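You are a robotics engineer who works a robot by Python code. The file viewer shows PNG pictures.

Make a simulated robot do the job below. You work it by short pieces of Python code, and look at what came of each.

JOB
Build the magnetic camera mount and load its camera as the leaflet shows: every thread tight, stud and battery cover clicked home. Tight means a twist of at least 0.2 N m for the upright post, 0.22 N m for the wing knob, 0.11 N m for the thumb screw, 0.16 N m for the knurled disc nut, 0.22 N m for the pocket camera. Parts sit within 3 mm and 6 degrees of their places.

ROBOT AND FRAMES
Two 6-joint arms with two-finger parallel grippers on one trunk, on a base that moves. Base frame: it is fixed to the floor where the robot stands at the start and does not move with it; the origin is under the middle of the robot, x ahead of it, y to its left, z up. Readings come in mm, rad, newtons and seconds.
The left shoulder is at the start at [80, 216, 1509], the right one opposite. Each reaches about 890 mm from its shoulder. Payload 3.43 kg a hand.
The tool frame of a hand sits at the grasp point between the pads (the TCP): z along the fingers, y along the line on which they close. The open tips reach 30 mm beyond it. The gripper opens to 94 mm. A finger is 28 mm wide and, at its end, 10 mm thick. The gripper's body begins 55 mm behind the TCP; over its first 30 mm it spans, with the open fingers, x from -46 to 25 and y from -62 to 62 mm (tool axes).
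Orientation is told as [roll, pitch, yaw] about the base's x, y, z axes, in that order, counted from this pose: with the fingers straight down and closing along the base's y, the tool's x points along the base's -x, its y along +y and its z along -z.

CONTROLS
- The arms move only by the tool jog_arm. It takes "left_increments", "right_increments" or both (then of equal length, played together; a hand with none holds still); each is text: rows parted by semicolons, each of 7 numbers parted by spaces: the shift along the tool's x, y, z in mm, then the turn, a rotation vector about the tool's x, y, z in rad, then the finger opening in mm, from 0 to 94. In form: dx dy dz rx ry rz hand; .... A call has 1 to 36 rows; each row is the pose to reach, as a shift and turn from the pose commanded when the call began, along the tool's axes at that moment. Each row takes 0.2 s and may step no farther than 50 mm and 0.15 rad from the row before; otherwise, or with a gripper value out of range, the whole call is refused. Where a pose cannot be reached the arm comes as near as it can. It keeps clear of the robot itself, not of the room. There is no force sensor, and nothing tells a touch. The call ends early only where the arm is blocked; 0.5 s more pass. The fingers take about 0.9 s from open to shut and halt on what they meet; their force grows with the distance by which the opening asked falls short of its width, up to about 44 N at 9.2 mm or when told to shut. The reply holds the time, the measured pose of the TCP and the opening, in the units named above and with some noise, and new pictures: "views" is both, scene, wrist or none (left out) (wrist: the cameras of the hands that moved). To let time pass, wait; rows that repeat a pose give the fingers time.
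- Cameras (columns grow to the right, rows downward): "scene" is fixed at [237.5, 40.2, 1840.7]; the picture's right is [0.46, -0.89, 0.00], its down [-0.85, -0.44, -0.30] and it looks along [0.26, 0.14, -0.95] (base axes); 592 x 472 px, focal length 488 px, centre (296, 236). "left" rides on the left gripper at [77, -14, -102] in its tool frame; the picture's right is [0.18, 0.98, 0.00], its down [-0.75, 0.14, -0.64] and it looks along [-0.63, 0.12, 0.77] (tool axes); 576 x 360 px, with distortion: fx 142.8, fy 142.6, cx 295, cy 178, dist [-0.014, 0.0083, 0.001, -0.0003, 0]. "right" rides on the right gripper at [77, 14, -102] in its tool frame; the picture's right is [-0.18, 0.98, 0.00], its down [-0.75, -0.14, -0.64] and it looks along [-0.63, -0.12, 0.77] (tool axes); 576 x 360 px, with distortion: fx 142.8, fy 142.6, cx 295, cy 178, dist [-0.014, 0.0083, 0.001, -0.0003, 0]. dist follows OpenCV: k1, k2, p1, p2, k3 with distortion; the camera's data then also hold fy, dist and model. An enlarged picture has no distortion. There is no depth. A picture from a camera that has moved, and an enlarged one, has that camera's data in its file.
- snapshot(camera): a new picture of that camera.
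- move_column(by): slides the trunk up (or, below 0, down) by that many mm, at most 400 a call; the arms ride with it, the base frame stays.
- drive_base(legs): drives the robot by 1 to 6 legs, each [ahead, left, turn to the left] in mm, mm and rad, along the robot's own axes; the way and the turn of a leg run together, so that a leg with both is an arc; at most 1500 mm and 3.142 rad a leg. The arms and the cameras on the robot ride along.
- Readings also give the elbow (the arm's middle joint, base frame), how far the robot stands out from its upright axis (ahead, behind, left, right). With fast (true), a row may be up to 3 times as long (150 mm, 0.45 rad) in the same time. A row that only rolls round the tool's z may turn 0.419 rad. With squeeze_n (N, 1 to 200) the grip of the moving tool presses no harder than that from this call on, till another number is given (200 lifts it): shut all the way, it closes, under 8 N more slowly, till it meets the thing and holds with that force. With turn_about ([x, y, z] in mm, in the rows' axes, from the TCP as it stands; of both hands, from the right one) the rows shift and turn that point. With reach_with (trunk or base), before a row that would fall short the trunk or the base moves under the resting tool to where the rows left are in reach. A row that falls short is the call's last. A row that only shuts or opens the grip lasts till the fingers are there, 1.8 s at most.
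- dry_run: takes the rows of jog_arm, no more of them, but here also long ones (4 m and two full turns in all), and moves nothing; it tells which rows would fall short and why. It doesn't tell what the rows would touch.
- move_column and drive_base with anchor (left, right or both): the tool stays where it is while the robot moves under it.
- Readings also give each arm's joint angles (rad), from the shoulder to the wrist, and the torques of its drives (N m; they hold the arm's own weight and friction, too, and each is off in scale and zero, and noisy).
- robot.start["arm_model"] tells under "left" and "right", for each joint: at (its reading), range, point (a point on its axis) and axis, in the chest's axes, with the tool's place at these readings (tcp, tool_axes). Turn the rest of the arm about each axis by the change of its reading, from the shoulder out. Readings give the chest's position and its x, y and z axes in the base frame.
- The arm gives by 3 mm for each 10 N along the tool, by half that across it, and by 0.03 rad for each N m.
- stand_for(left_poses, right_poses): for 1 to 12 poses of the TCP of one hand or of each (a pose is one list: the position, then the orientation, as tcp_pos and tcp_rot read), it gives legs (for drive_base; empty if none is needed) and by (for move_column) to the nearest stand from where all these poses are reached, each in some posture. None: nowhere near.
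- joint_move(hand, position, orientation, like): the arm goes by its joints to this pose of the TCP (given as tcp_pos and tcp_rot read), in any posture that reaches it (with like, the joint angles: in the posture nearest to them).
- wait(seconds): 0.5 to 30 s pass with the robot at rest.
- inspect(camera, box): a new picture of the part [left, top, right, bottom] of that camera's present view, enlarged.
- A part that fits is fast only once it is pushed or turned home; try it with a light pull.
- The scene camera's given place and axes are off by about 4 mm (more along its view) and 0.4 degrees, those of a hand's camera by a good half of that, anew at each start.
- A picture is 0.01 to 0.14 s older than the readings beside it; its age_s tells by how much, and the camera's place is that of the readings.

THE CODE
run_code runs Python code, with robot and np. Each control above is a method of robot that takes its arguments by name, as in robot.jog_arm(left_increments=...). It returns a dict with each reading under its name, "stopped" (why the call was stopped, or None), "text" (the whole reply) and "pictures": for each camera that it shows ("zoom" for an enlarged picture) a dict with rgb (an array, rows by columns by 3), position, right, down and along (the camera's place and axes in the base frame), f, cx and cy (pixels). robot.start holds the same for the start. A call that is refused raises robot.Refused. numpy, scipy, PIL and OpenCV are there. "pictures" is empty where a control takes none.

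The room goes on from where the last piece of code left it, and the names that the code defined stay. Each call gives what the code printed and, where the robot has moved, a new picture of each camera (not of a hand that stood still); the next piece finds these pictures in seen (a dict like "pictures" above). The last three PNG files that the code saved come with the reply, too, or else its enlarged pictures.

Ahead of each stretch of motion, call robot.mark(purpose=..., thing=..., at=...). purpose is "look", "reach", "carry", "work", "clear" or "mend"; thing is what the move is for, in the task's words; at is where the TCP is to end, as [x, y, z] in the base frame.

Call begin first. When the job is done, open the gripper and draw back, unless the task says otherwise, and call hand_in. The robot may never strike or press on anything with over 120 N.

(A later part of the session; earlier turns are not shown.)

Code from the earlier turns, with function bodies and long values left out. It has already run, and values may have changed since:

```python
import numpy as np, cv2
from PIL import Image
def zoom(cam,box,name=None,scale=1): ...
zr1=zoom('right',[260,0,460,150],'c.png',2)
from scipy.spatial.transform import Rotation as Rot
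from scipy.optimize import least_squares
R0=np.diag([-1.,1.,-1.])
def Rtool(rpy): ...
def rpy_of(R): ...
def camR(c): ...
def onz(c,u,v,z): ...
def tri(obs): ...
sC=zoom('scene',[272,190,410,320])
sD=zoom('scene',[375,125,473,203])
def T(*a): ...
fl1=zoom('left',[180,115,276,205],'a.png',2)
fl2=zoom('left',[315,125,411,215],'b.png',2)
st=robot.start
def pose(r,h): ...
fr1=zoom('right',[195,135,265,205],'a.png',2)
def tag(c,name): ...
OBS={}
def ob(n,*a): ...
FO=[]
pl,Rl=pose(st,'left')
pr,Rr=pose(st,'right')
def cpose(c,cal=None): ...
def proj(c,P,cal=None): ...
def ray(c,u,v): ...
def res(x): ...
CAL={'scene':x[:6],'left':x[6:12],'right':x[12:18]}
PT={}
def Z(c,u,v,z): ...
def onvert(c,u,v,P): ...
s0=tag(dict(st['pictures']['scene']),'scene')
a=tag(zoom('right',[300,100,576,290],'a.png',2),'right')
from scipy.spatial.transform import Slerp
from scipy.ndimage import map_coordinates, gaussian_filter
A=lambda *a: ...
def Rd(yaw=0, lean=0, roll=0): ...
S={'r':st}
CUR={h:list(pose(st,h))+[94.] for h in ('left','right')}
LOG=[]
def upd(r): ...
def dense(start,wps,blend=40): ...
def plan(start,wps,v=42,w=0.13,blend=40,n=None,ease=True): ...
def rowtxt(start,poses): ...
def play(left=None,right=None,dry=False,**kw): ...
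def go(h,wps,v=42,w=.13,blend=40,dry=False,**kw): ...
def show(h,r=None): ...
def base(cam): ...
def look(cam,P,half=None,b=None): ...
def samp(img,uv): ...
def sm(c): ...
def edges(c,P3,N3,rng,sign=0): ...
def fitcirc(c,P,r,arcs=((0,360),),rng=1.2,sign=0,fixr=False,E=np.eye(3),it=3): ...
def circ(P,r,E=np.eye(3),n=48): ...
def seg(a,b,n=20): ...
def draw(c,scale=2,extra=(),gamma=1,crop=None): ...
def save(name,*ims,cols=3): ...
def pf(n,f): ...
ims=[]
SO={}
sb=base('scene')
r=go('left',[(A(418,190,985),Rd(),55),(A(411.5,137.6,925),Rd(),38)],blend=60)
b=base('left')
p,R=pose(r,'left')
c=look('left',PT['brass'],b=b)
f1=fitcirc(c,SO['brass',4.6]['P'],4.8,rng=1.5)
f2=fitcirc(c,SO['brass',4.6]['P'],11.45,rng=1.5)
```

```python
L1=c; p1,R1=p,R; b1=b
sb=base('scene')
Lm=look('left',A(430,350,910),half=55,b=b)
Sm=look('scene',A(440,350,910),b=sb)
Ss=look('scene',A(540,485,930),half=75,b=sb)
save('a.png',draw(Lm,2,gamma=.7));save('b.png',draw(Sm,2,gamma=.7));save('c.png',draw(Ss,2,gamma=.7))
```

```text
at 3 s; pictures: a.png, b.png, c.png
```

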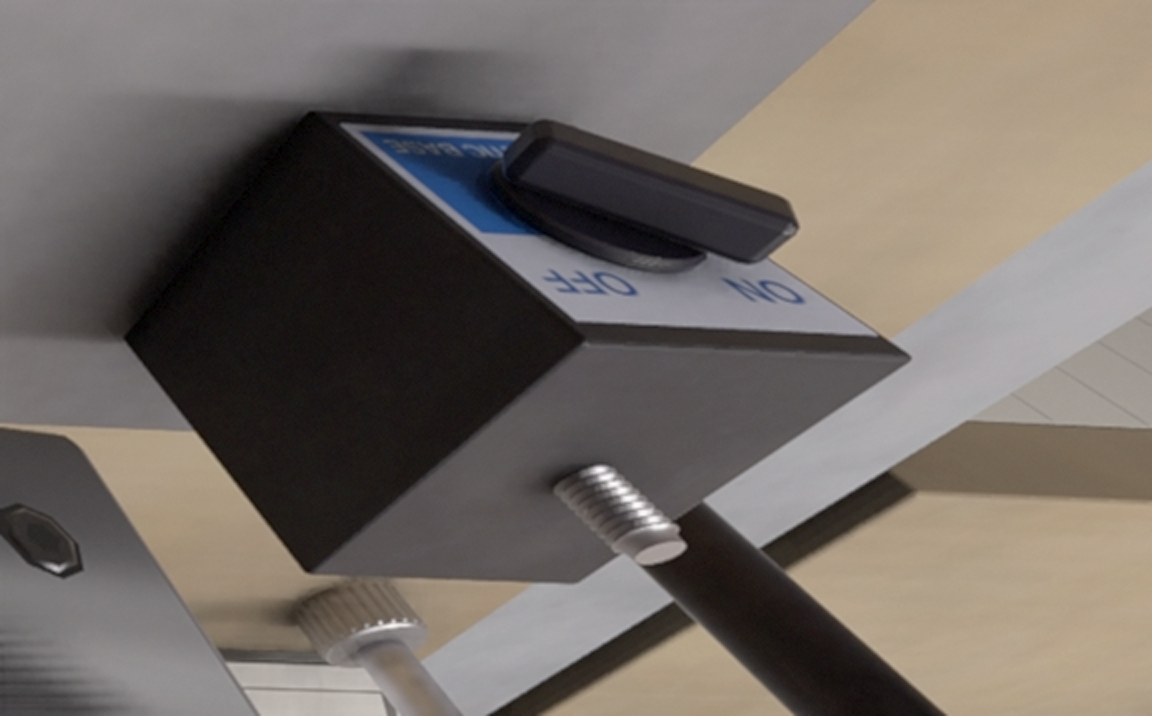

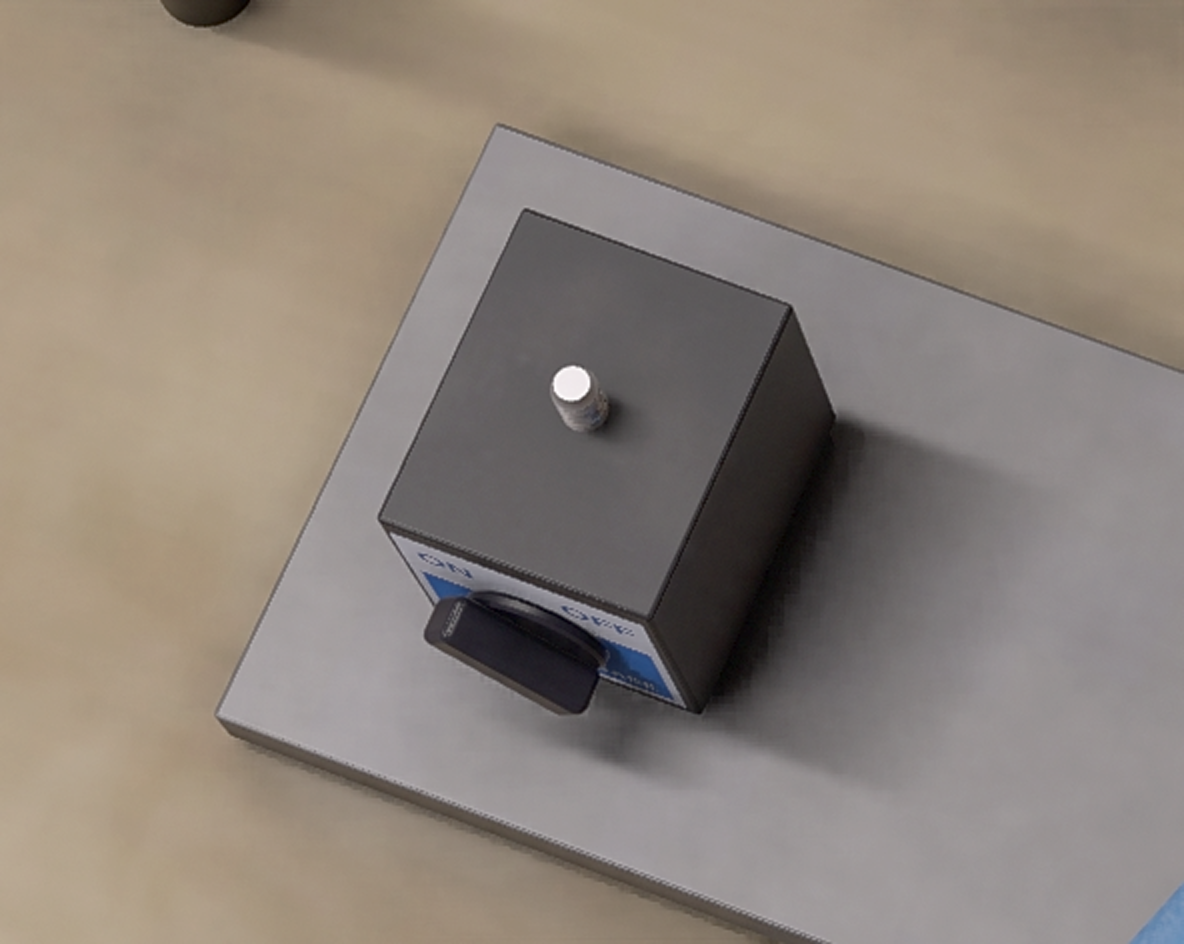

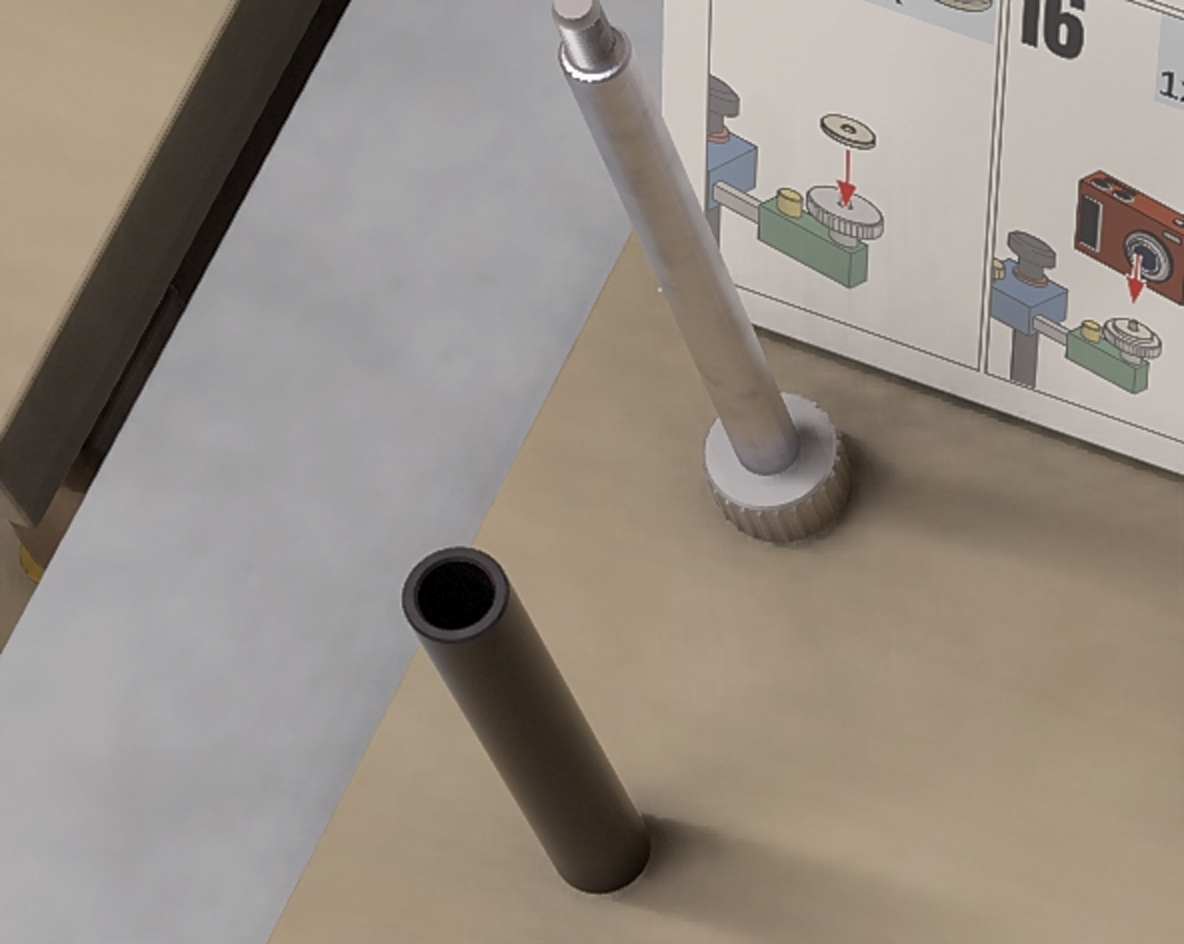

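```python
ob('magFL',(Lm,909,356),(Sm,380,518));ob('magFR',(Lm,585,344),(Sm,650,618))
ob('magBR',(Lm,311,572),(Sm,791,306));ob('magBL',(Lm,577,583),(Sm,526,209),(fl1,921,274))
ob('magFRb',(Lm,311,113),(Sm,702,712));ob('magBRb',(Lm,125,338),(Sm,836,418))
ob('mstud',(Lm,660,551),(Sm,572,383));ob('plateFL',(Sm,217,714));ob('plateBL',(Sm,498,124),(fl1,1086,281))
ob('sleeve',(Ss,455,593),(fl2,357,519))
ims=[]
def addc(n,f): OBS.setdefault(n,[]).append(f['ob'])
OBS['brass']=[SO['brass',12]['ob'],f2['ob'],OBS['brass'][1]]
for n,r_,k in (('red1',13,13.5),('red2',13,13.5),('felt',15,15)):
    P=SO[n,k]['P'];c=look('left',P,b=b);f=fitcirc(c,P,r_,rng=2);pf(n,f);ims.append(draw(c,2,crop=(P,200)))
    OBS[n]=[SO[n,k]['ob'],f['ob']]+OBS.get(n,[None])[1:]
Lp=look('left',A(581,490,1012),b=b);Sp=look('scene',A(581,490,1000),b=sb);Lsl=look('left',A(502,480,954),b=b)
for c,P in ((Lp,A(581.1,490.6,1015)),(Sp,A(581.1,490.6,1015)),(Lsl,A(501.8,480.3,954.4))):
    ims.append(draw(c,2,extra=[P],crop=(P,200),gamma=.7));print(2*proj(c,P))
save('a.png',*ims)
```

```text
red1 [417.87  77.88 863.98] r 12.87 mad 0.046
red2 [425.06  18.41 864.  ] r 12.89 mad 0.031
felt [ 526.95 -120.16  863.92] r 15.11 mad 0.131
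[620.97 511.25]
[567.55 423.35]
[607.63 366.53]
at 3 s; pictures: a.png
```

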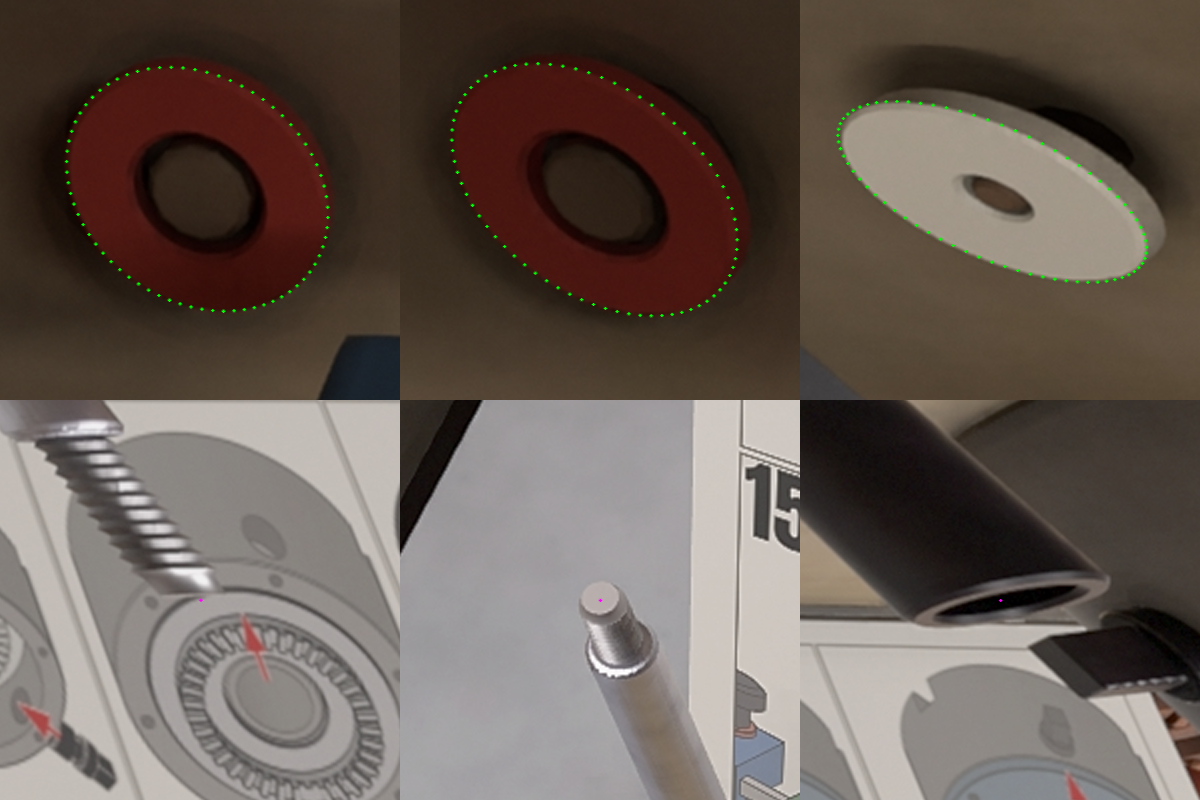

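```python
ob('post',(Lp,612,505),(Sp,567.5,421.5));ob('sleeve',(Lsl,617.6,366.5))
FO=[f+(94.,) for f in FO]
for u,v,sx,sy in ((372,306,1,-1),(846,391,1,1),(761,665,-1,1)): FO.append((L1,u/2,v/2,p1,R1,sx,sy,38.))
# camera-in-tool as given, averaged over readings
MT={'left':[],'right':[]}
def addmt(c,p,R): MT[c['name']].append(np.r_[(c['position']-p)@R,Rot.from_matrix(R.T@camR(c)).as_rotvec()])
addmt(fl1,pl,Rl);addmt(L1,p1,R1);addmt(fr1,pr,Rr)
for r_ in LOG[-1:]: addmt(base('right'),*pose(r_,'right'))
def toolpose(c):
    m=np.mean(MT[c['name']],0);R=camR(c)@Rot.from_rotvec(m[3:]).as_matrix().T
    return c['position']-R@m[:3],R
def BA(verbose=True,sv=.15,sr=.0006):
    global CAL,FG
    names=[n for n in OBS if len(OBS[n])>1]
    key=lambda c:(c['name'],)+tuple(c['position'])
    views=sorted({key(o[0]) for n in names for o in OBS[n]});vi={k:i for i,k in enumerate(views)};nv=len(views);o0=20+6*nv
    x0=np.r_[CAL['scene'],CAL['left'],CAL['right'],1.4,13.7,np.zeros(6*nv),np.concatenate([tri(OBS[n])[0] for n in names])]
    L=[(i,o) for i,n in enumerate(names) for o in OBS[n]];ci={'scene':0,'left':1,'right':2}
    pi=np.array([i for i,o in L]);cc=np.array([ci[o[0]['name']] for i,o in L]);vv=np.array([vi[key(o[0])] for i,o in L])
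    O=np.array([o[0]['position'] for i,o in L]);RC=np.array([camR(o[0]) for i,o in L]);F=np.array([o[0]['f'] for i,o in L]);UV=np.array([[o[1]-o[0]['cx'],o[2]-o[0]['cy']] for i,o in L])
    TP=[toolpose(f[0]) if f[0]['name']!='scene' else (f[3],f[4]) for f in FO]
    def res(x):
        d=x[:18].reshape(3,6)[cc]+x[20:o0].reshape(nv,6)[vv];P=x[o0:].reshape(-1,3)[pi]
        q=np.einsum('ni,nij->nj',P-O,RC)-d[:,:3];q=Rot.from_rotvec(-d[:,3:]).apply(q)
        r=list(((F[:,None]*q[:,:2]/q[:,2:]-UV)/0.7).ravel());cal={'scene':x[:6],'left':x[6:12],'right':x[12:18]}
        for (c,u,v,_,_,sx,sy,w),(p,R) in zip(FO,TP): r+=list((proj(c,p+R@np.array([sx*x[19],sy*(w/2+x[18]),30]),cal)-[u,v])/1.2)
        r+=list(x[:6]/[4,4,7,.007,.007,.007])+list(x[6:12]/[2,2,3,.004,.004,.004])+list(x[12:18]/[2,2,3,.004,.004,.004])+[(x[18]-1.2)/.7,(x[19]-14)/.5]
        r+=list((x[20:o0].reshape(nv,6)/([sv]*3+[sr]*3)).ravel())
        return np.array(r)
    s=least_squares(res,x0,loss='soft_l1',x_scale='jac');x=s.x
    CAL={'scene':x[:6],'left':x[6:12],'right':x[12:18]};FG=x[18:20]
    for k,v in CAL.items(): print(k,v[:3],np.degrees(v[3:]))
    print(FG,np.sqrt(np.mean(s.fun**2)))
    for i,n in enumerate(names):
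        PT[n]=x[o0+3*i:o0+3+3*i]
        if verbose is True or n in verbose: print(n,PT[n],tri(OBS[n])[1])
    print('finger res',s.fun[2*len(L):2*len(L)+2*len(FO)]*1.2)
    print('view nuisance',np.abs(x[20:o0].reshape(nv,6)[:,:3]).max(),np.abs(x[20:o0].reshape(nv,6)[:,3:]).max())
BA();print(MT)
```

```text
scene [0.35 1.01 1.91] [-0.33  0.38 -0.2 ]
left [-0.22  0.69  2.8 ] [ 0.11 -0.06 -0.08]
right [ 2.09 -2.38  4.02] [ 0.16 -0.05 -0.07]
[ 1.06 13.62] 0.5760687401268837
plateFL [381.49 400.03 863.94] [0.27, 0.16, 0.15, 0.04]
plateFR [404.21 211.82 862.96] [0.04, 0.04]
plateBR [521.69 226.26 864.55] [0.3, 0.14, 0.22, 0.39]
magFL [415.01 374.02 918.17] [0.16, 0.47, 0.1, 0.24]
magFR [420.89 325.21 918.88] [0.17, 0.13, 0.12, 0.18]
brass [411.81 137.06 862.55] [0.28, 0.32, 0.15]
red1 [418.74  77.77 862.81] [0.07, 0.11, 0.05]
disc [488.78 173.6  861.88] [0.0, 0.0]
button [603.19  99.76 912.23] [0.18, 0.09, 0.11]
bay1 [544.16  77.33 911.34] [0.24, 0.35, 0.13]
bay2 [561.39  82.82 911.6 ] [0.29, 0.1, 0.23]
felt [ 527.74 -120.63  862.86] [0.06, 0.26, 0.21]
bluebig [739.9   27.59 876.52] [0.25, 0.55, 0.06, 0.26]
bluesmall [699.47  23.12 877.01] [0.06, 0.06]
greenbig [708.08 -98.96 873.93] [0.02, 0.02]
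greensmall [705.28 -65.05 873.79] [0.09, 0.2, 0.13]
bat1 [604.08 -81.63 899.18] [0.58, 0.58]
bat2 [ 609.55 -135.39  902.11] [0.06, 0.06]
stud [514.83 -51.72 901.79] [0.12, 0.12]
coverBL [585.44 188.78 862.54] [0.1, 0.09, 0.12]
coverFL [555.07 181.64 862.47] [0.81, 0.36, 0.45]
coverBR [594.84 148.38 862.94] [0.24, 0.36, 0.12]
camBR [621.91  88.73 911.44] [0.06, 0.06]
camBL [612.8  119.22 911.03] [0.26, 0.26]
camFR [536.23  62.77 910.85] [0.7, 0.7]
blueBL [741.13  55.71 877.06] [0.25, 0.25, 0.07]
blueFR [707.68 -16.69 875.59] [0.5, 0.5]
blueFL [685.5   27.95 875.63] [0.39, 0.39]
magBR [479.15 332.58 918.44] [0.2, 0.2]
magBL [473.57 380.91 918.48] [0.21, 0.13, 0.14]
magFRb [420.78 325.18 865.05] [0.1, 0.1]
magBRb [478.85 331.88 864.64] [0.02, 0.02]
mstud [447.3  353.4  931.63] [0.04, 0.04]
plateBL [499.74 414.4  862.86] [0.03, 0.03]
sleeve [502.88 481.07 953.01] [0.53, 0.6, 0.25]
red2 [425.88  18.23 862.81] [0.07, 0.07]
post [ 582.85  490.46 1012.89] [0.18, 0.18]
finger res [-0.08  0.99 -0.25  1.01  0.21 -0.45 -0.09 -0.29  0.66 -1.15 -0.1   0.8  -0.89 -0.42  0.45  0.92 -0.17 -0.17 -0.46  0.37 -0.05 -0.05  0.68 -6.02]
view nuisance 0.048879276769073686 0.00022109118910138624
{'left': [array([  75.2 ,  -15.3 , -102.91,   -0.58,   -0.48,    1.32]), array([  75.35,  -15.06, -103.51,   -0.58,   -0.48,    1.33])], 'right': [array([  75.48,   13.27, -104.3 ,   -0.51,   -0.61,    1.68]), array([  75.38,   13.27, -104.4 ,   -0.51,   -0.61,    1.68])]}
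at 3 s; pictures: none, as the robot has not moved
```

```python
FO=FO[:-1]
BA(['brass','mstud','post','sleeve','magFL','magFR','red1','plateFL'])
def sync(h,add=True):
    b=base(h);p,R=pose(S['r'],h)
    if add and not any(np.allclose(m[:3],(b['position']-p)@R) for m in MT[h]): addmt(b,p,R)
    pp,RR=toolpose(b);print(h,'sync',pp,'d',pp-CUR[h][0],'rot',np.degrees(Rot.from_matrix(RR@CUR[h][1].T).as_rotvec()),'reading-cam',p-pp)
    CUR[h][0],CUR[h][1]=pp,RR;return b
def grip(h,w,**kw):
    return play(**{h:[(CUR[h][0],CUR[h][1],w)]},**kw)
sync('left')
W=np.r_[PT['brass'][:2],PT['brass'][2]+24.5];print(W)
go('left',[(W,Rd(),34)],v=20)
show('left')
r=grip('left',0,squeeze_n=25);show('left')
b=base('left');p,R=toolpose(b);print(p)
c=look('left',PT['brass'],b=b);f2=fitcirc(c,PT['brass'],4.4,rng=1.2);pf('hole',f2);print('in tool',(f2['P']-p)@R)
save('a.png',draw(c,2));L2=c
```

```text
scene [0.36 0.82 1.86] [-0.34  0.38 -0.2 ]
left [-0.25  0.82  2.64] [ 0.1  -0.07 -0.07]
right [ 2.08 -2.33  3.93] [ 0.17 -0.05 -0.06]
[ 1.1  13.54] 0.48020189357917653
plateFL [381.53 400.   864.15] [0.27, 0.16, 0.15, 0.04]
magFL [415.04 373.97 918.41] [0.16, 0.49, 0.12, 0.24]
magFR [420.92 325.18 919.11] [0.17, 0.14, 0.12, 0.19]
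brass [411.82 137.05 862.78] [0.31, 0.34, 0.13]
red1 [418.73  77.77 863.05] [0.09, 0.11, 0.03]
mstud [447.33 353.35 931.87] [0.02, 0.02]
sleeve [502.89 480.98 953.26] [0.54, 0.6, 0.22]
post [ 582.85  490.35 1013.14] [0.2, 0.2]
finger res [ 0.08  0.92 -0.11  0.28  0.18 -0.61  0.15 -1.    0.77 -0.77 -0.31  0.45 -0.82 -0.09  0.56  0.42 -0.22 -0.21 -0.49  0.2   0.13 -0.22]
view nuisance 0.0438730529358504 0.00020491887461776664
left sync [410.78 137.5  924.32] d [-0.72 -0.1  -0.68] rot [0.22 0.25 0.16] reading-cam [ 0.32 -0.1  -0.12]
[411.82 137.05 887.28]
left t 4.1 pos [413.5 136.5 888.8] err [ 1.68 -0.55  1.52] rot err deg [-0.06  0.17 -0.29] w 34.1 
  q [-0.232, -0.026, 0.0, 1.553, 0.002, -1.527, 0.227] tau [-0.51, 6.6, 0.55, 7.09, 0.03, -0.23, -0.03] chest z 1508.5
left t 5.5 pos [413.8 136.2 887.3] err [ 1.98 -0.85  0.02] rot err deg [-0.23 -0.52 -0.17] w 22.3 
  q [-0.232, -0.033, 0.0, 1.56, 0.002, -1.517, 0.225] tau [-0.73, 6.68, 0.53, 7.3, 0.03, -0.16, -0.03] chest z 1508.5
[411.89 137.65 887.13]
hole [410.75 137.42 862.78] r 4.29 mad 0.042
in tool [ 1.36 -0.17 24.34]
at 6 s; pictures: scene, left, a.png
```

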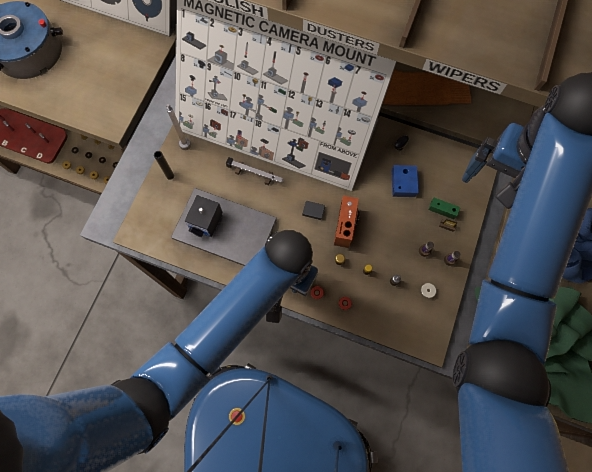

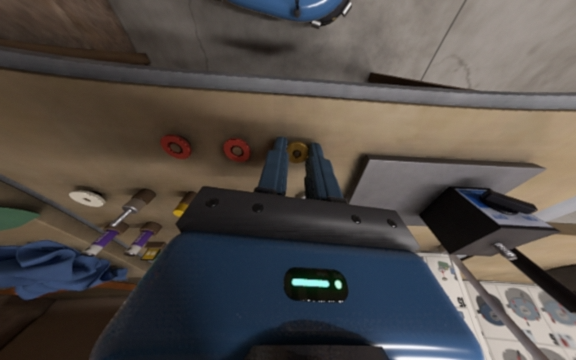

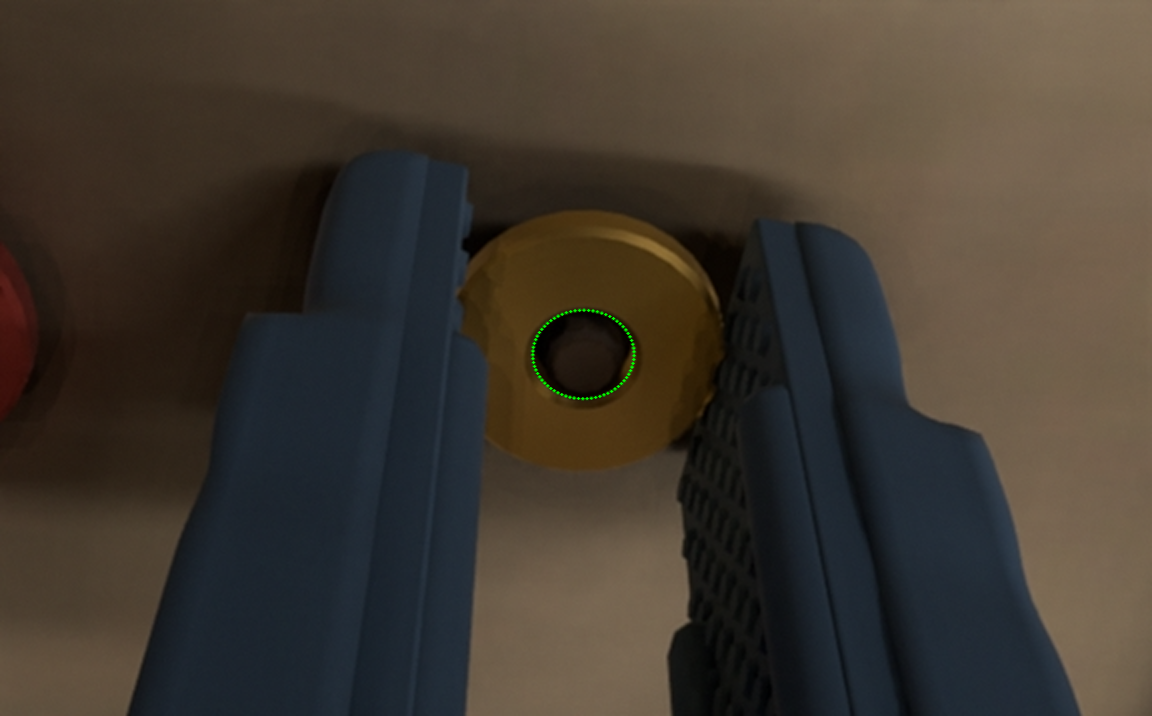

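```python
AM=st['arm_model']
def fk(h,q,chest=A(0,0,1508.5),Rc=np.eye(3)):
    m=AM[h];R=np.eye(3);t=np.zeros(3)
    for i in range(7):
        if i==2: continue
        Ri=Rot.from_rotvec(np.array(m['axis'][i])*(q[i]-m['at'][i])).as_matrix();pt=np.array(m['point'][i])
        t=t+R@(pt-Ri@pt);R=R@Ri
    return chest+Rc@(R@np.array(m['tcp'])+t),Rc@R@np.array(m['tool_axes']).T
for r_ in [st]+LOG:
    for h in ('left','right'):
        p,R=fk(h,r_[h+'_joint angles'],np.array(r_['chest position']),np.array(r_['chest axes']).T)
        print(h,r_['time'],r_[h+'_tcp_pos'],r_[h+'_tcp_rot'],'fk',p,np.round(rpy_of(R),4).tolist(),r_['robot x, y, heading'],r_['chest position'])
for k in ('left','right','scene'):
    b=base(k);print(k,b['position'],b['right'].tolist(),b['along'].tolist(),b['age_s'])
    b=seen.get(k)
    if b: print(' seen',b['position'],b['right'].tolist(),b['along'].tolist())
print(np.round(rpy_of(toolpose(base('left'))[1]),4).tolist())
print(S['r']['text'])
```

```text
left 0.0 [443.6, 411.3, 998.5] [-0.001, 0.001, 0.0] fk [ 443.79  411.84 1000.32] [0.0004, -0.0007, 0.0001] [-1.4, 1.3, -0.002] [-0.1, 1.0, 1508.5]
right 0.0 [648.5, -111.4, 1158.9] [-0.002, -0.001, 0.001] fk [ 647.8  -110.06 1160.46] [-0.0, 0.0001, 0.0001] [-1.4, 1.3, -0.002] [-0.1, 1.0, 1508.5]
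left 2.8 [411.1, 137.4, 924.2] [0.004, 0.002, 0.003] fk [410.19 138.35 925.65] [0.0045, 0.0053, 0.0023] [-1.4, 1.3, -0.002] [-0.1, 0.9, 1508.5]
right 2.8 [648.5, -111.4, 1159.1] [-0.002, -0.001, 0.001] fk [ 647.6  -110.16 1160.44] [-0.0001, 0.0011, 0.0001] [-1.4, 1.3, -0.002] [-0.1, 0.9, 1508.5]
left 4.1 [413.5, 136.5, 888.8] [-0.001, 0.003, -0.005] fk [413.27 137.36 889.53] [-0.0018, 0.0005, -0.0048] [-1.4, 1.3, -0.002] [-0.2, 1.0, 1508.5]
right 4.1 [648.4, -111.4, 1159.2] [-0.002, -0.001, 0.001] fk [ 647.54 -110.06 1160.51] [-0.0001, 0.001, 0.0001] [-1.4, 1.3, -0.002] [-0.2, 1.0, 1508.5]
left 5.5 [413.8, 136.2, 887.3] [-0.004, -0.009, -0.003] fk [412.79 137.37 889.36] [-0.004, -0.0092, -0.0068] [-1.4, 1.3, -0.002] [-0.2, 0.9, 1508.5]
right 5.5 [648.5, -111.4, 1159.2] [-0.002, -0.001, 0.001] fk [ 647.54 -110.16 1160.51] [-0.0001, 0.001, 0.0001] [-1.4, 1.3, -0.002] [-0.2, 0.9, 1508.5]
left [335.6 123.2 989.7] [-0.1785, 0.984, -0.0052] [0.6385, 0.1118, -0.7615] 0.098
 seen [335.6 123.2 989.7] [-0.1785, 0.984, -0.0052] [0.6385, 0.1118, -0.7615]
right [ 572.9  -98.  1263.4] [0.1832, 0.9831, -0.0007] [0.6317, -0.1183, -0.7662] 0.087
 seen [ 572.9  -98.  1263.4] [0.1832, 0.9831, -0.0007] [0.6317, -0.1183, -0.7662]
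scene [ 237.5   40.2 1840.7] [0.4612, -0.8873, 0.0] [0.2643, 0.1374, -0.9546] 0.082
 seen [ 237.5   40.2 1840.7] [0.4612, -0.8873, 0.0] [0.2643, 0.1374, -0.9546]
[-0.0032, -0.0091, -0.0053]
time: 5.5
left_tcp_pos: [413.8, 136.2, 887.3]
left_tcp_rot: [-0.004, -0.009, -0.003]
left_width: 22.3
left_joint angles: [-0.232, -0.033, 0.0, 1.56, 0.002, -1.517, 0.225]
left_joint torques: [-0.73, 6.68, 0.53, 7.3, 0.03, -0.16, -0.03]
left_elbow: [102.0, 207.9, 1143.8]
right_tcp_pos: [648.5, -111.4, 1159.2]
right_tcp_rot: [-0.002, -0.001, 0.001]
right_width: 94.0
right_joint angles: [-0.182, 0.747, 0.0, 1.25, 0.0, -1.998, 0.182]
right_joint torques: [0.36, 23.41, 0.28, 4.71, -0.01, 0.21, -0.17]
right_elbow: [347.2, -164.9, 1269.1]
left joints allow a turn about the tool's z of: [3.142, -2.793]
trunk travel left (down, up): [-840.0, 0.0]
robot x, y, heading: [-1.4, 1.3, -0.002]
stands out: [695.0, 332.0, 305.0, 304.0]
chest position: [-0.2, 0.9, 1508.5]
chest axes: [[1.0, 0.0, -0.0002], [0.0, 1.0, 0.0], [0.0002, 0.0, 1.0]]
at 6 s; pictures: none, as the robot has not moved
```

```python
p,R=toolpose(base('left'))
robot.mark(purpose='carry',thing='brass washer',at=[448.3,353.4,950])
r=go('left',[(CUR['left'][0]+[0,0,45],Rd(),0,20),(A(440,290,978),Rd(),0,40),(A(448.3,353.5,968),Rd(),0)],views='wrist')
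show('left');cb=tag(r['pictures']['left'],'left');p,R=pose(r,'left')
print('simultaneous cam in tool',(cb['position']-p)@R,np.round(Rot.from_matrix(R.T@camR(cb)).as_rotvec(),4).tolist(),[np.round(m[3:],4).tolist() for m in MT['left']])
b=base('left');print(cb['position'],b['position']);p,R=toolpose(b);print(p,np.degrees(rpy_of(R)))
c=look('left',p+R@A(0,0,28),b=b);f2=fitcirc(c,p+R@A(1.3,-.2,24.35),4.3,rng=1.0);pf('hole',f2);print('in tool',(f2['P']-p)@R)
save('a.png',draw(c,2,gamma=.7,extra=[circ(PT['mstud'],2.7),circ(PT['mstud']-[0,0,13],4)]));L3=c
```

```text
left t 7.6 pos [449.  353.  968.9] err [ 0.7 -0.5  0.9] rot err deg [-0.23 -0.46 -0.17] w 22.3 
  q [0.361, 0.105, 0.0, 1.655, 0.007, -1.754, -0.365] tau [-0.94, 9.8, 0.6, 6.72, -0.07, -0.12, -0.01] chest z 1508.5
simultaneous cam in tool [  76.34  -14.04 -102.16] [-0.5785, -0.4814, 1.3293] [[-0.5814, -0.4837, 1.3249], [-0.5779, -0.48, 1.3264]]
[ 371.8  339.6 1070.5] [ 371.8  339.6 1070.5]
[447.84 353.95 967.73] [-0.19 -0.37 -0.36]
hole [446.76 353.74 943.38] r 4.27 mad 0.021
in tool [ 1.24 -0.13 24.35]
at 8 s; pictures: scene, left, a.png
```

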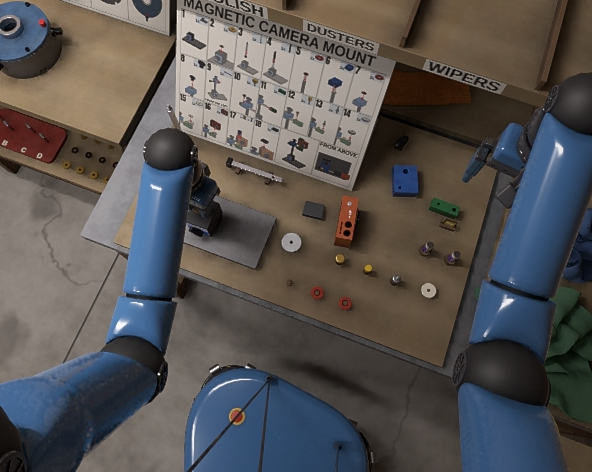

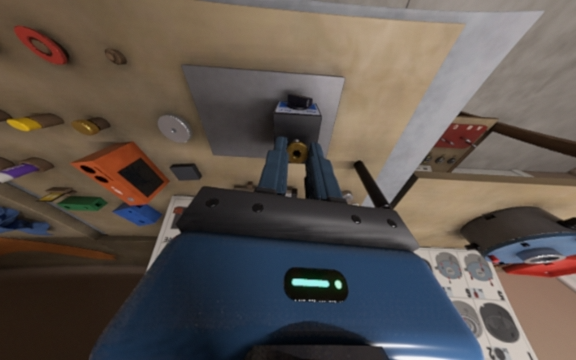

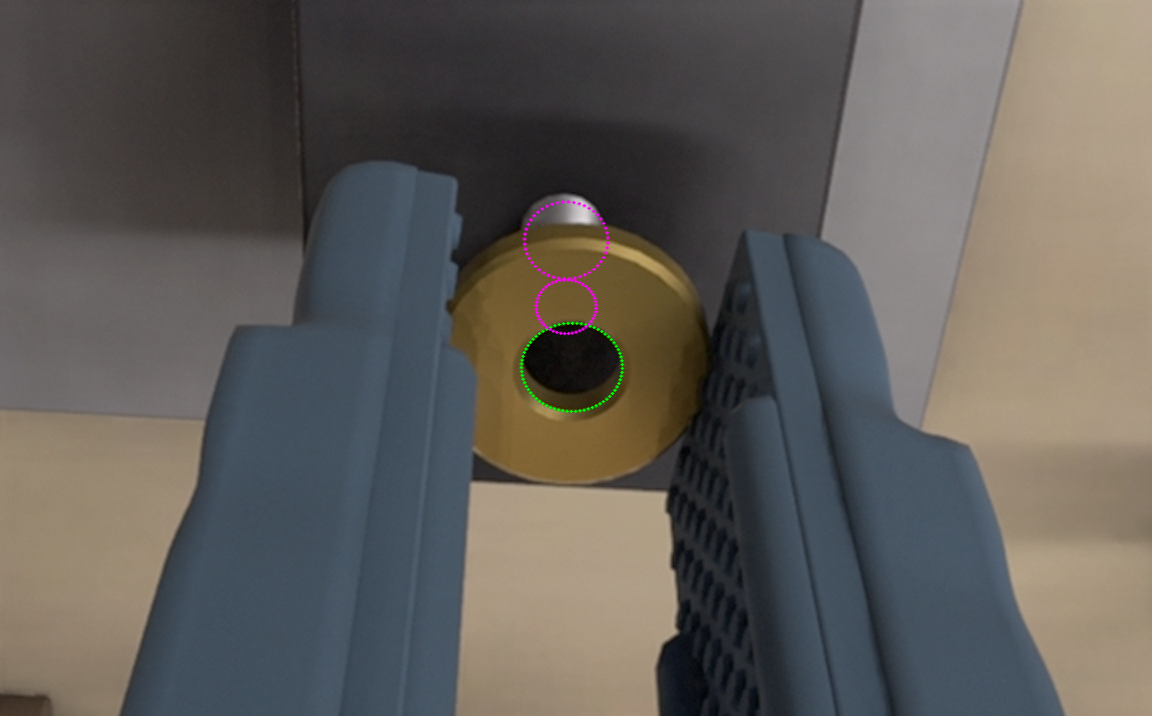

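```python
fs_=fitcirc(c,PT['mstud']-[0.8,.3,13],4.0,arcs=((135,225),),rng=1.0,fixr=True);pf('stud foot',fs_)
dxy=fs_['P'][:2]-(f2['P'][:2]+[.3,0]);print(dxy)
def rel(h,*ds,w=None,v=20,**kw):
    p,R,w0=CUR[h]
    return go(h,[(p+np.array(d,float),R,w0 if w is None else w,3) for d in ds],v=v,**kw)
r=rel('left',(dxy[0],dxy[1],-3),(dxy[0],dxy[1],-17.5),v=5)
show('left');b=base('left');p,R=toolpose(b);print(p,np.degrees(rpy_of(R)))
c=look('left',p+R@A(0,0,28),b=b)
save('a.png',draw(c,2,gamma=.7,extra=[circ(PT['mstud'],2.7),circ(p+R@A(1.24,-.13,24.35),4.27)]));L4=c
```

```text
stud foot [446.6  352.87 918.87] r 4.0 mad 0.017
[-0.46 -0.87]
left t 9.1 pos [448.6 352.5 951.4] err [ 0.76 -0.13  0.9 ] rot err deg [-0.06 -0.17 -0.23] w 22.2 
  q [0.356, 0.101, 0.0, 1.602, 0.003, -1.7, -0.361] tau [-1.81, 9.74, 0.32, 6.74, 0.46, -0.04, 0.03] chest z 1508.5
[448.45 354.21 950.3 ] [-0.13 -0.34 -0.26]
at 9 s; pictures: scene, left, a.png
```

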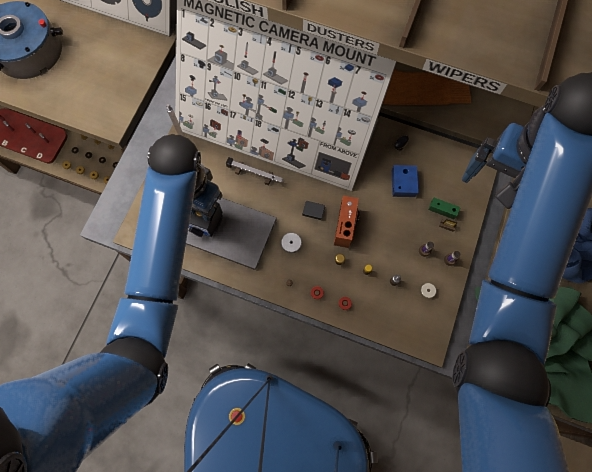

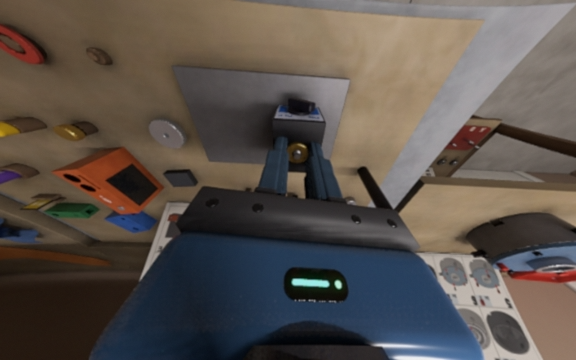

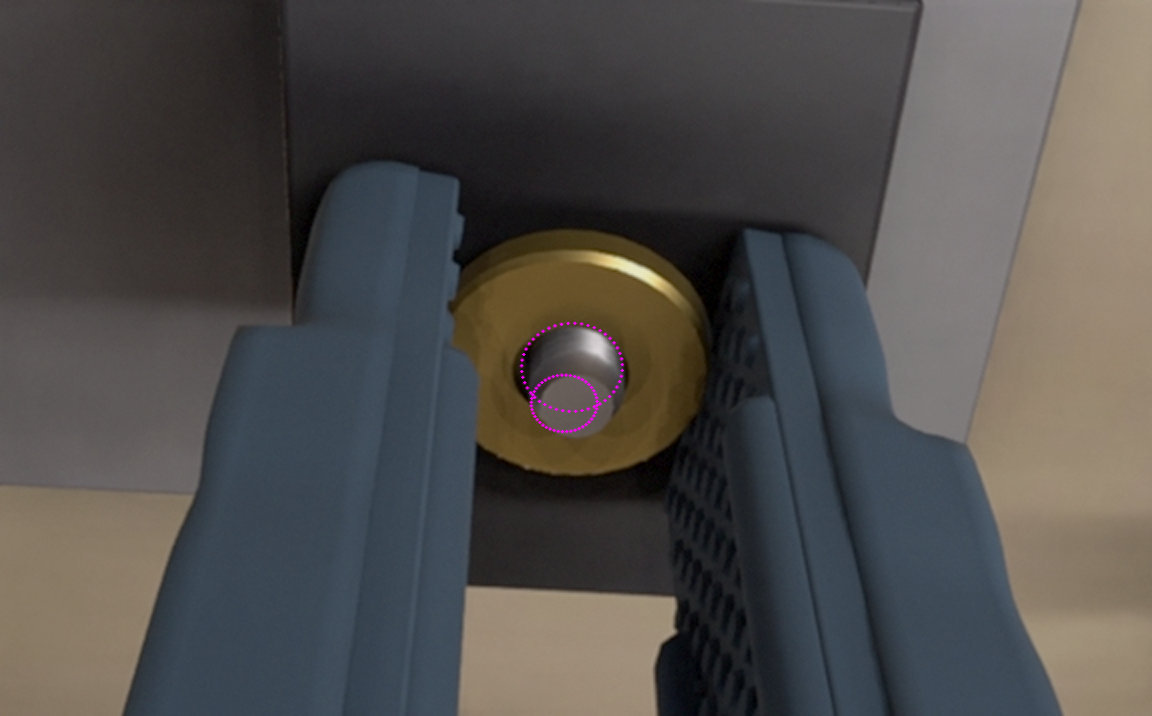

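```python
robot.mark(purpose='clear',thing='brass washer',at=[448,353,985])
grip('left',34)
robot.mark(purpose='reach',thing='upright post',at=[582.9,490.4,966])
wps=[(CUR['left'][0]+[0,0,40],Rd(5),40,25),(A(583,410,985),Rd(80),44,40),(A(583.3,490.2,985),Rd(90),40)]
go('left',wps,dry=True)
r=go('left',wps)
show('left');b=base('left');p,R=toolpose(b);print(p,np.degrees(rpy_of(R)))
c=look('left',A(583,490,900),half=50,b=b)
sb=base('scene');Sm2=look('scene',PT['mstud'],b=sb)
save('a.png',draw(c,2,gamma=.7,extra=[circ(np.r_[PT['post'][:2],864],11.5),circ(np.r_[PT['post'][:2],864],6)]));L5=c
save('b.png',draw(Sm2,3,extra=[circ(np.r_[PT['mstud'][:2],923],11.5)],crop=(PT['mstud'],250)))
```

```text
every row is in reach
left t 13.5 pos [585.3 489.6 986.9] err [ 2.  -0.6  1.9] rot err deg [-0.23 -0.52 -0.27] w 40.3 
  q [0.499, 0.686, 0.0, 0.813, 0.007, -1.492, 1.066] tau [-0.73, 17.29, 0.62, 7.11, 0.06, -0.18, -0.04] chest z 1508.5
[585.03 487.15 983.86] [-0.63  0.21 89.79]
at 13 s; pictures: scene, left, a.png, b.png
```

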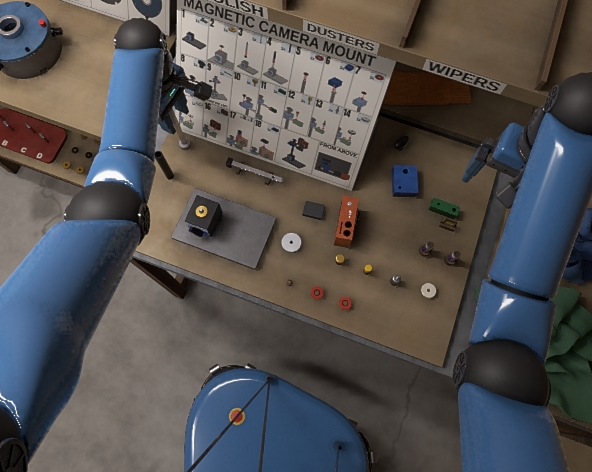

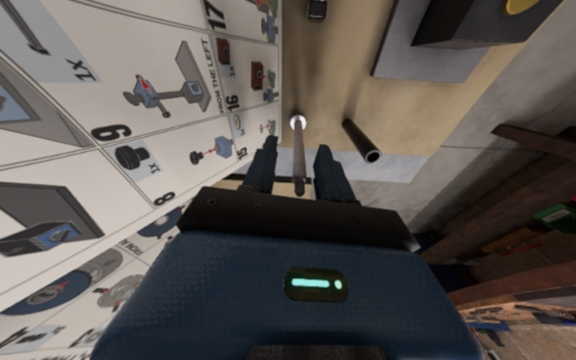

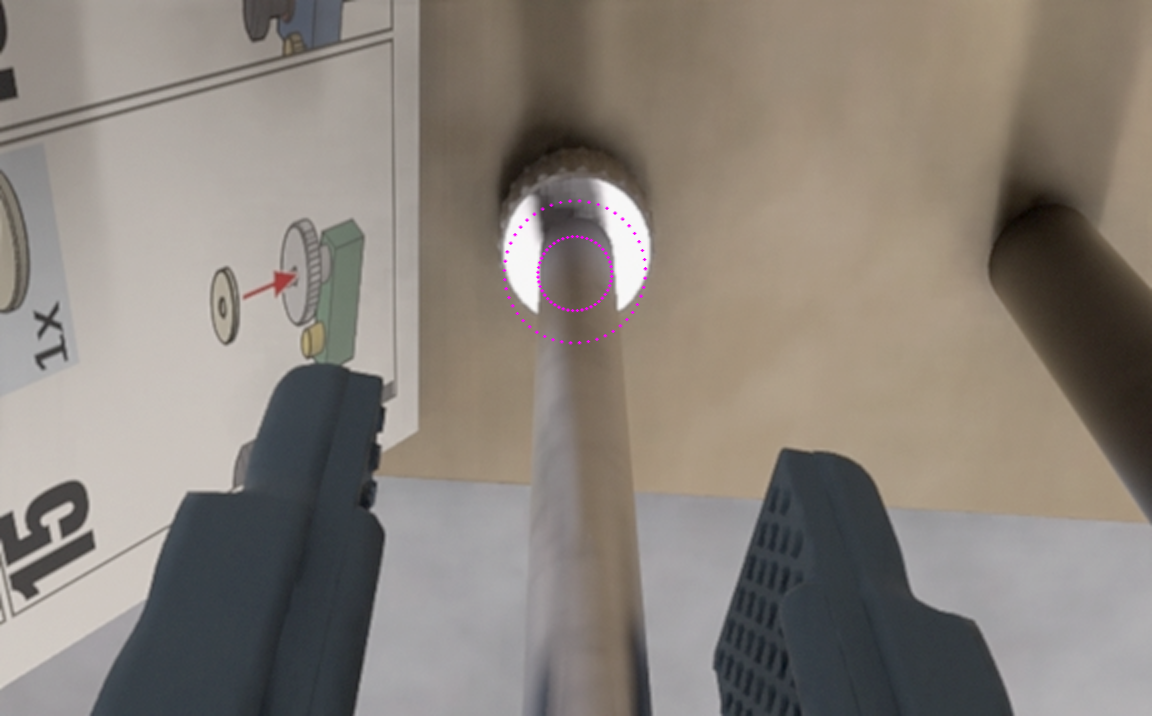

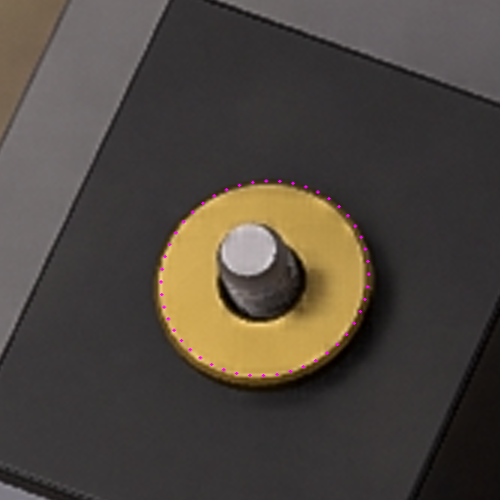

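```python
cams=[fl1,L1,None,L2,L3,L4,L5];rs=[st]+LOG
rs=[rs[0],rs[1],rs[2],rs[3],rs[4],rs[5],rs[-1]]
for c_,r_ in zip(cams,rs):
    if c_ is None: continue
    p,R=pose(r_,'left');pf_,Rf=fk('left',r_['left_joint angles'],np.array(r_['chest position']),np.array(r_['chest axes']).T)
    print(r_['time'],'cam in read',(c_['position']-p)@R,np.round(Rot.from_matrix(R.T@camR(c_)).as_rotvec(),4).tolist(),'| in fk',(c_['position']-pf_)@Rf,np.round(Rot.from_matrix(Rf.T@camR(c_)).as_rotvec(),4).tolist(),'| fk-read',pf_-p)
# localise by known points
Lv=look('left',A(450,350,900),half=90,b=b)
save('a.png',draw(Lv,2,gamma=.7,extra=[PT[k] for k in ('magFL','magFR','magBR','magBL','plateBL','plateFL','mstud','plateBR')]))
Lw=look('left',A(550,485,990),half=40,b=b)
save('b.png',draw(Lw,2,gamma=.7,extra=[circ(PT['sleeve'],8.5),circ(PT['post'],2.7)]))
```

```text
0.0 cam in read [  75.2   -15.3  -102.91] [-0.5814, -0.4837, 1.3249] | in fk [  75.22  -15.69 -101.24] [-0.579, -0.4833, 1.325] | fk-read [0.19 0.54 1.82]
2.8 cam in read [  75.35  -15.06 -103.51] [-0.5779, -0.48, 1.3264] | in fk [  74.77  -16.02 -101.83] [-0.5799, -0.4828, 1.3248] | fk-read [-0.91  0.95  1.45]
5.5 cam in read [  77.24  -13.65 -103.05] [-0.5799, -0.4822, 1.328] | in fk [  76.16  -15.11 -100.99] [-0.5805, -0.4807, 1.3245] | fk-read [-1.01  1.17  2.06]
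7.6 cam in read [  76.34  -14.04 -102.16] [-0.5785, -0.4814, 1.3293] | in fk [  76.55  -15.84 -100.45] [-0.579, -0.4805, 1.3273] | fk-read [0.24 1.62 1.71]
9.1 cam in read [  75.74  -13.31 -101.91] [-0.5805, -0.4852, 1.3251] | in fk [  75.28  -14.2  -101.26] [-0.5806, -0.4834, 1.3244] | fk-read [-0.33  0.73  0.73]
13.5 cam in read [  77.74  -14.77 -100.16] [-0.5784, -0.4831, 1.3239] | in fk [  77.98  -16.1  -100.37] [-0.578, -0.4821, 1.3237] | fk-read [-1.27  0.34 -0.16]
at 13 s; pictures: a.png, b.png
```

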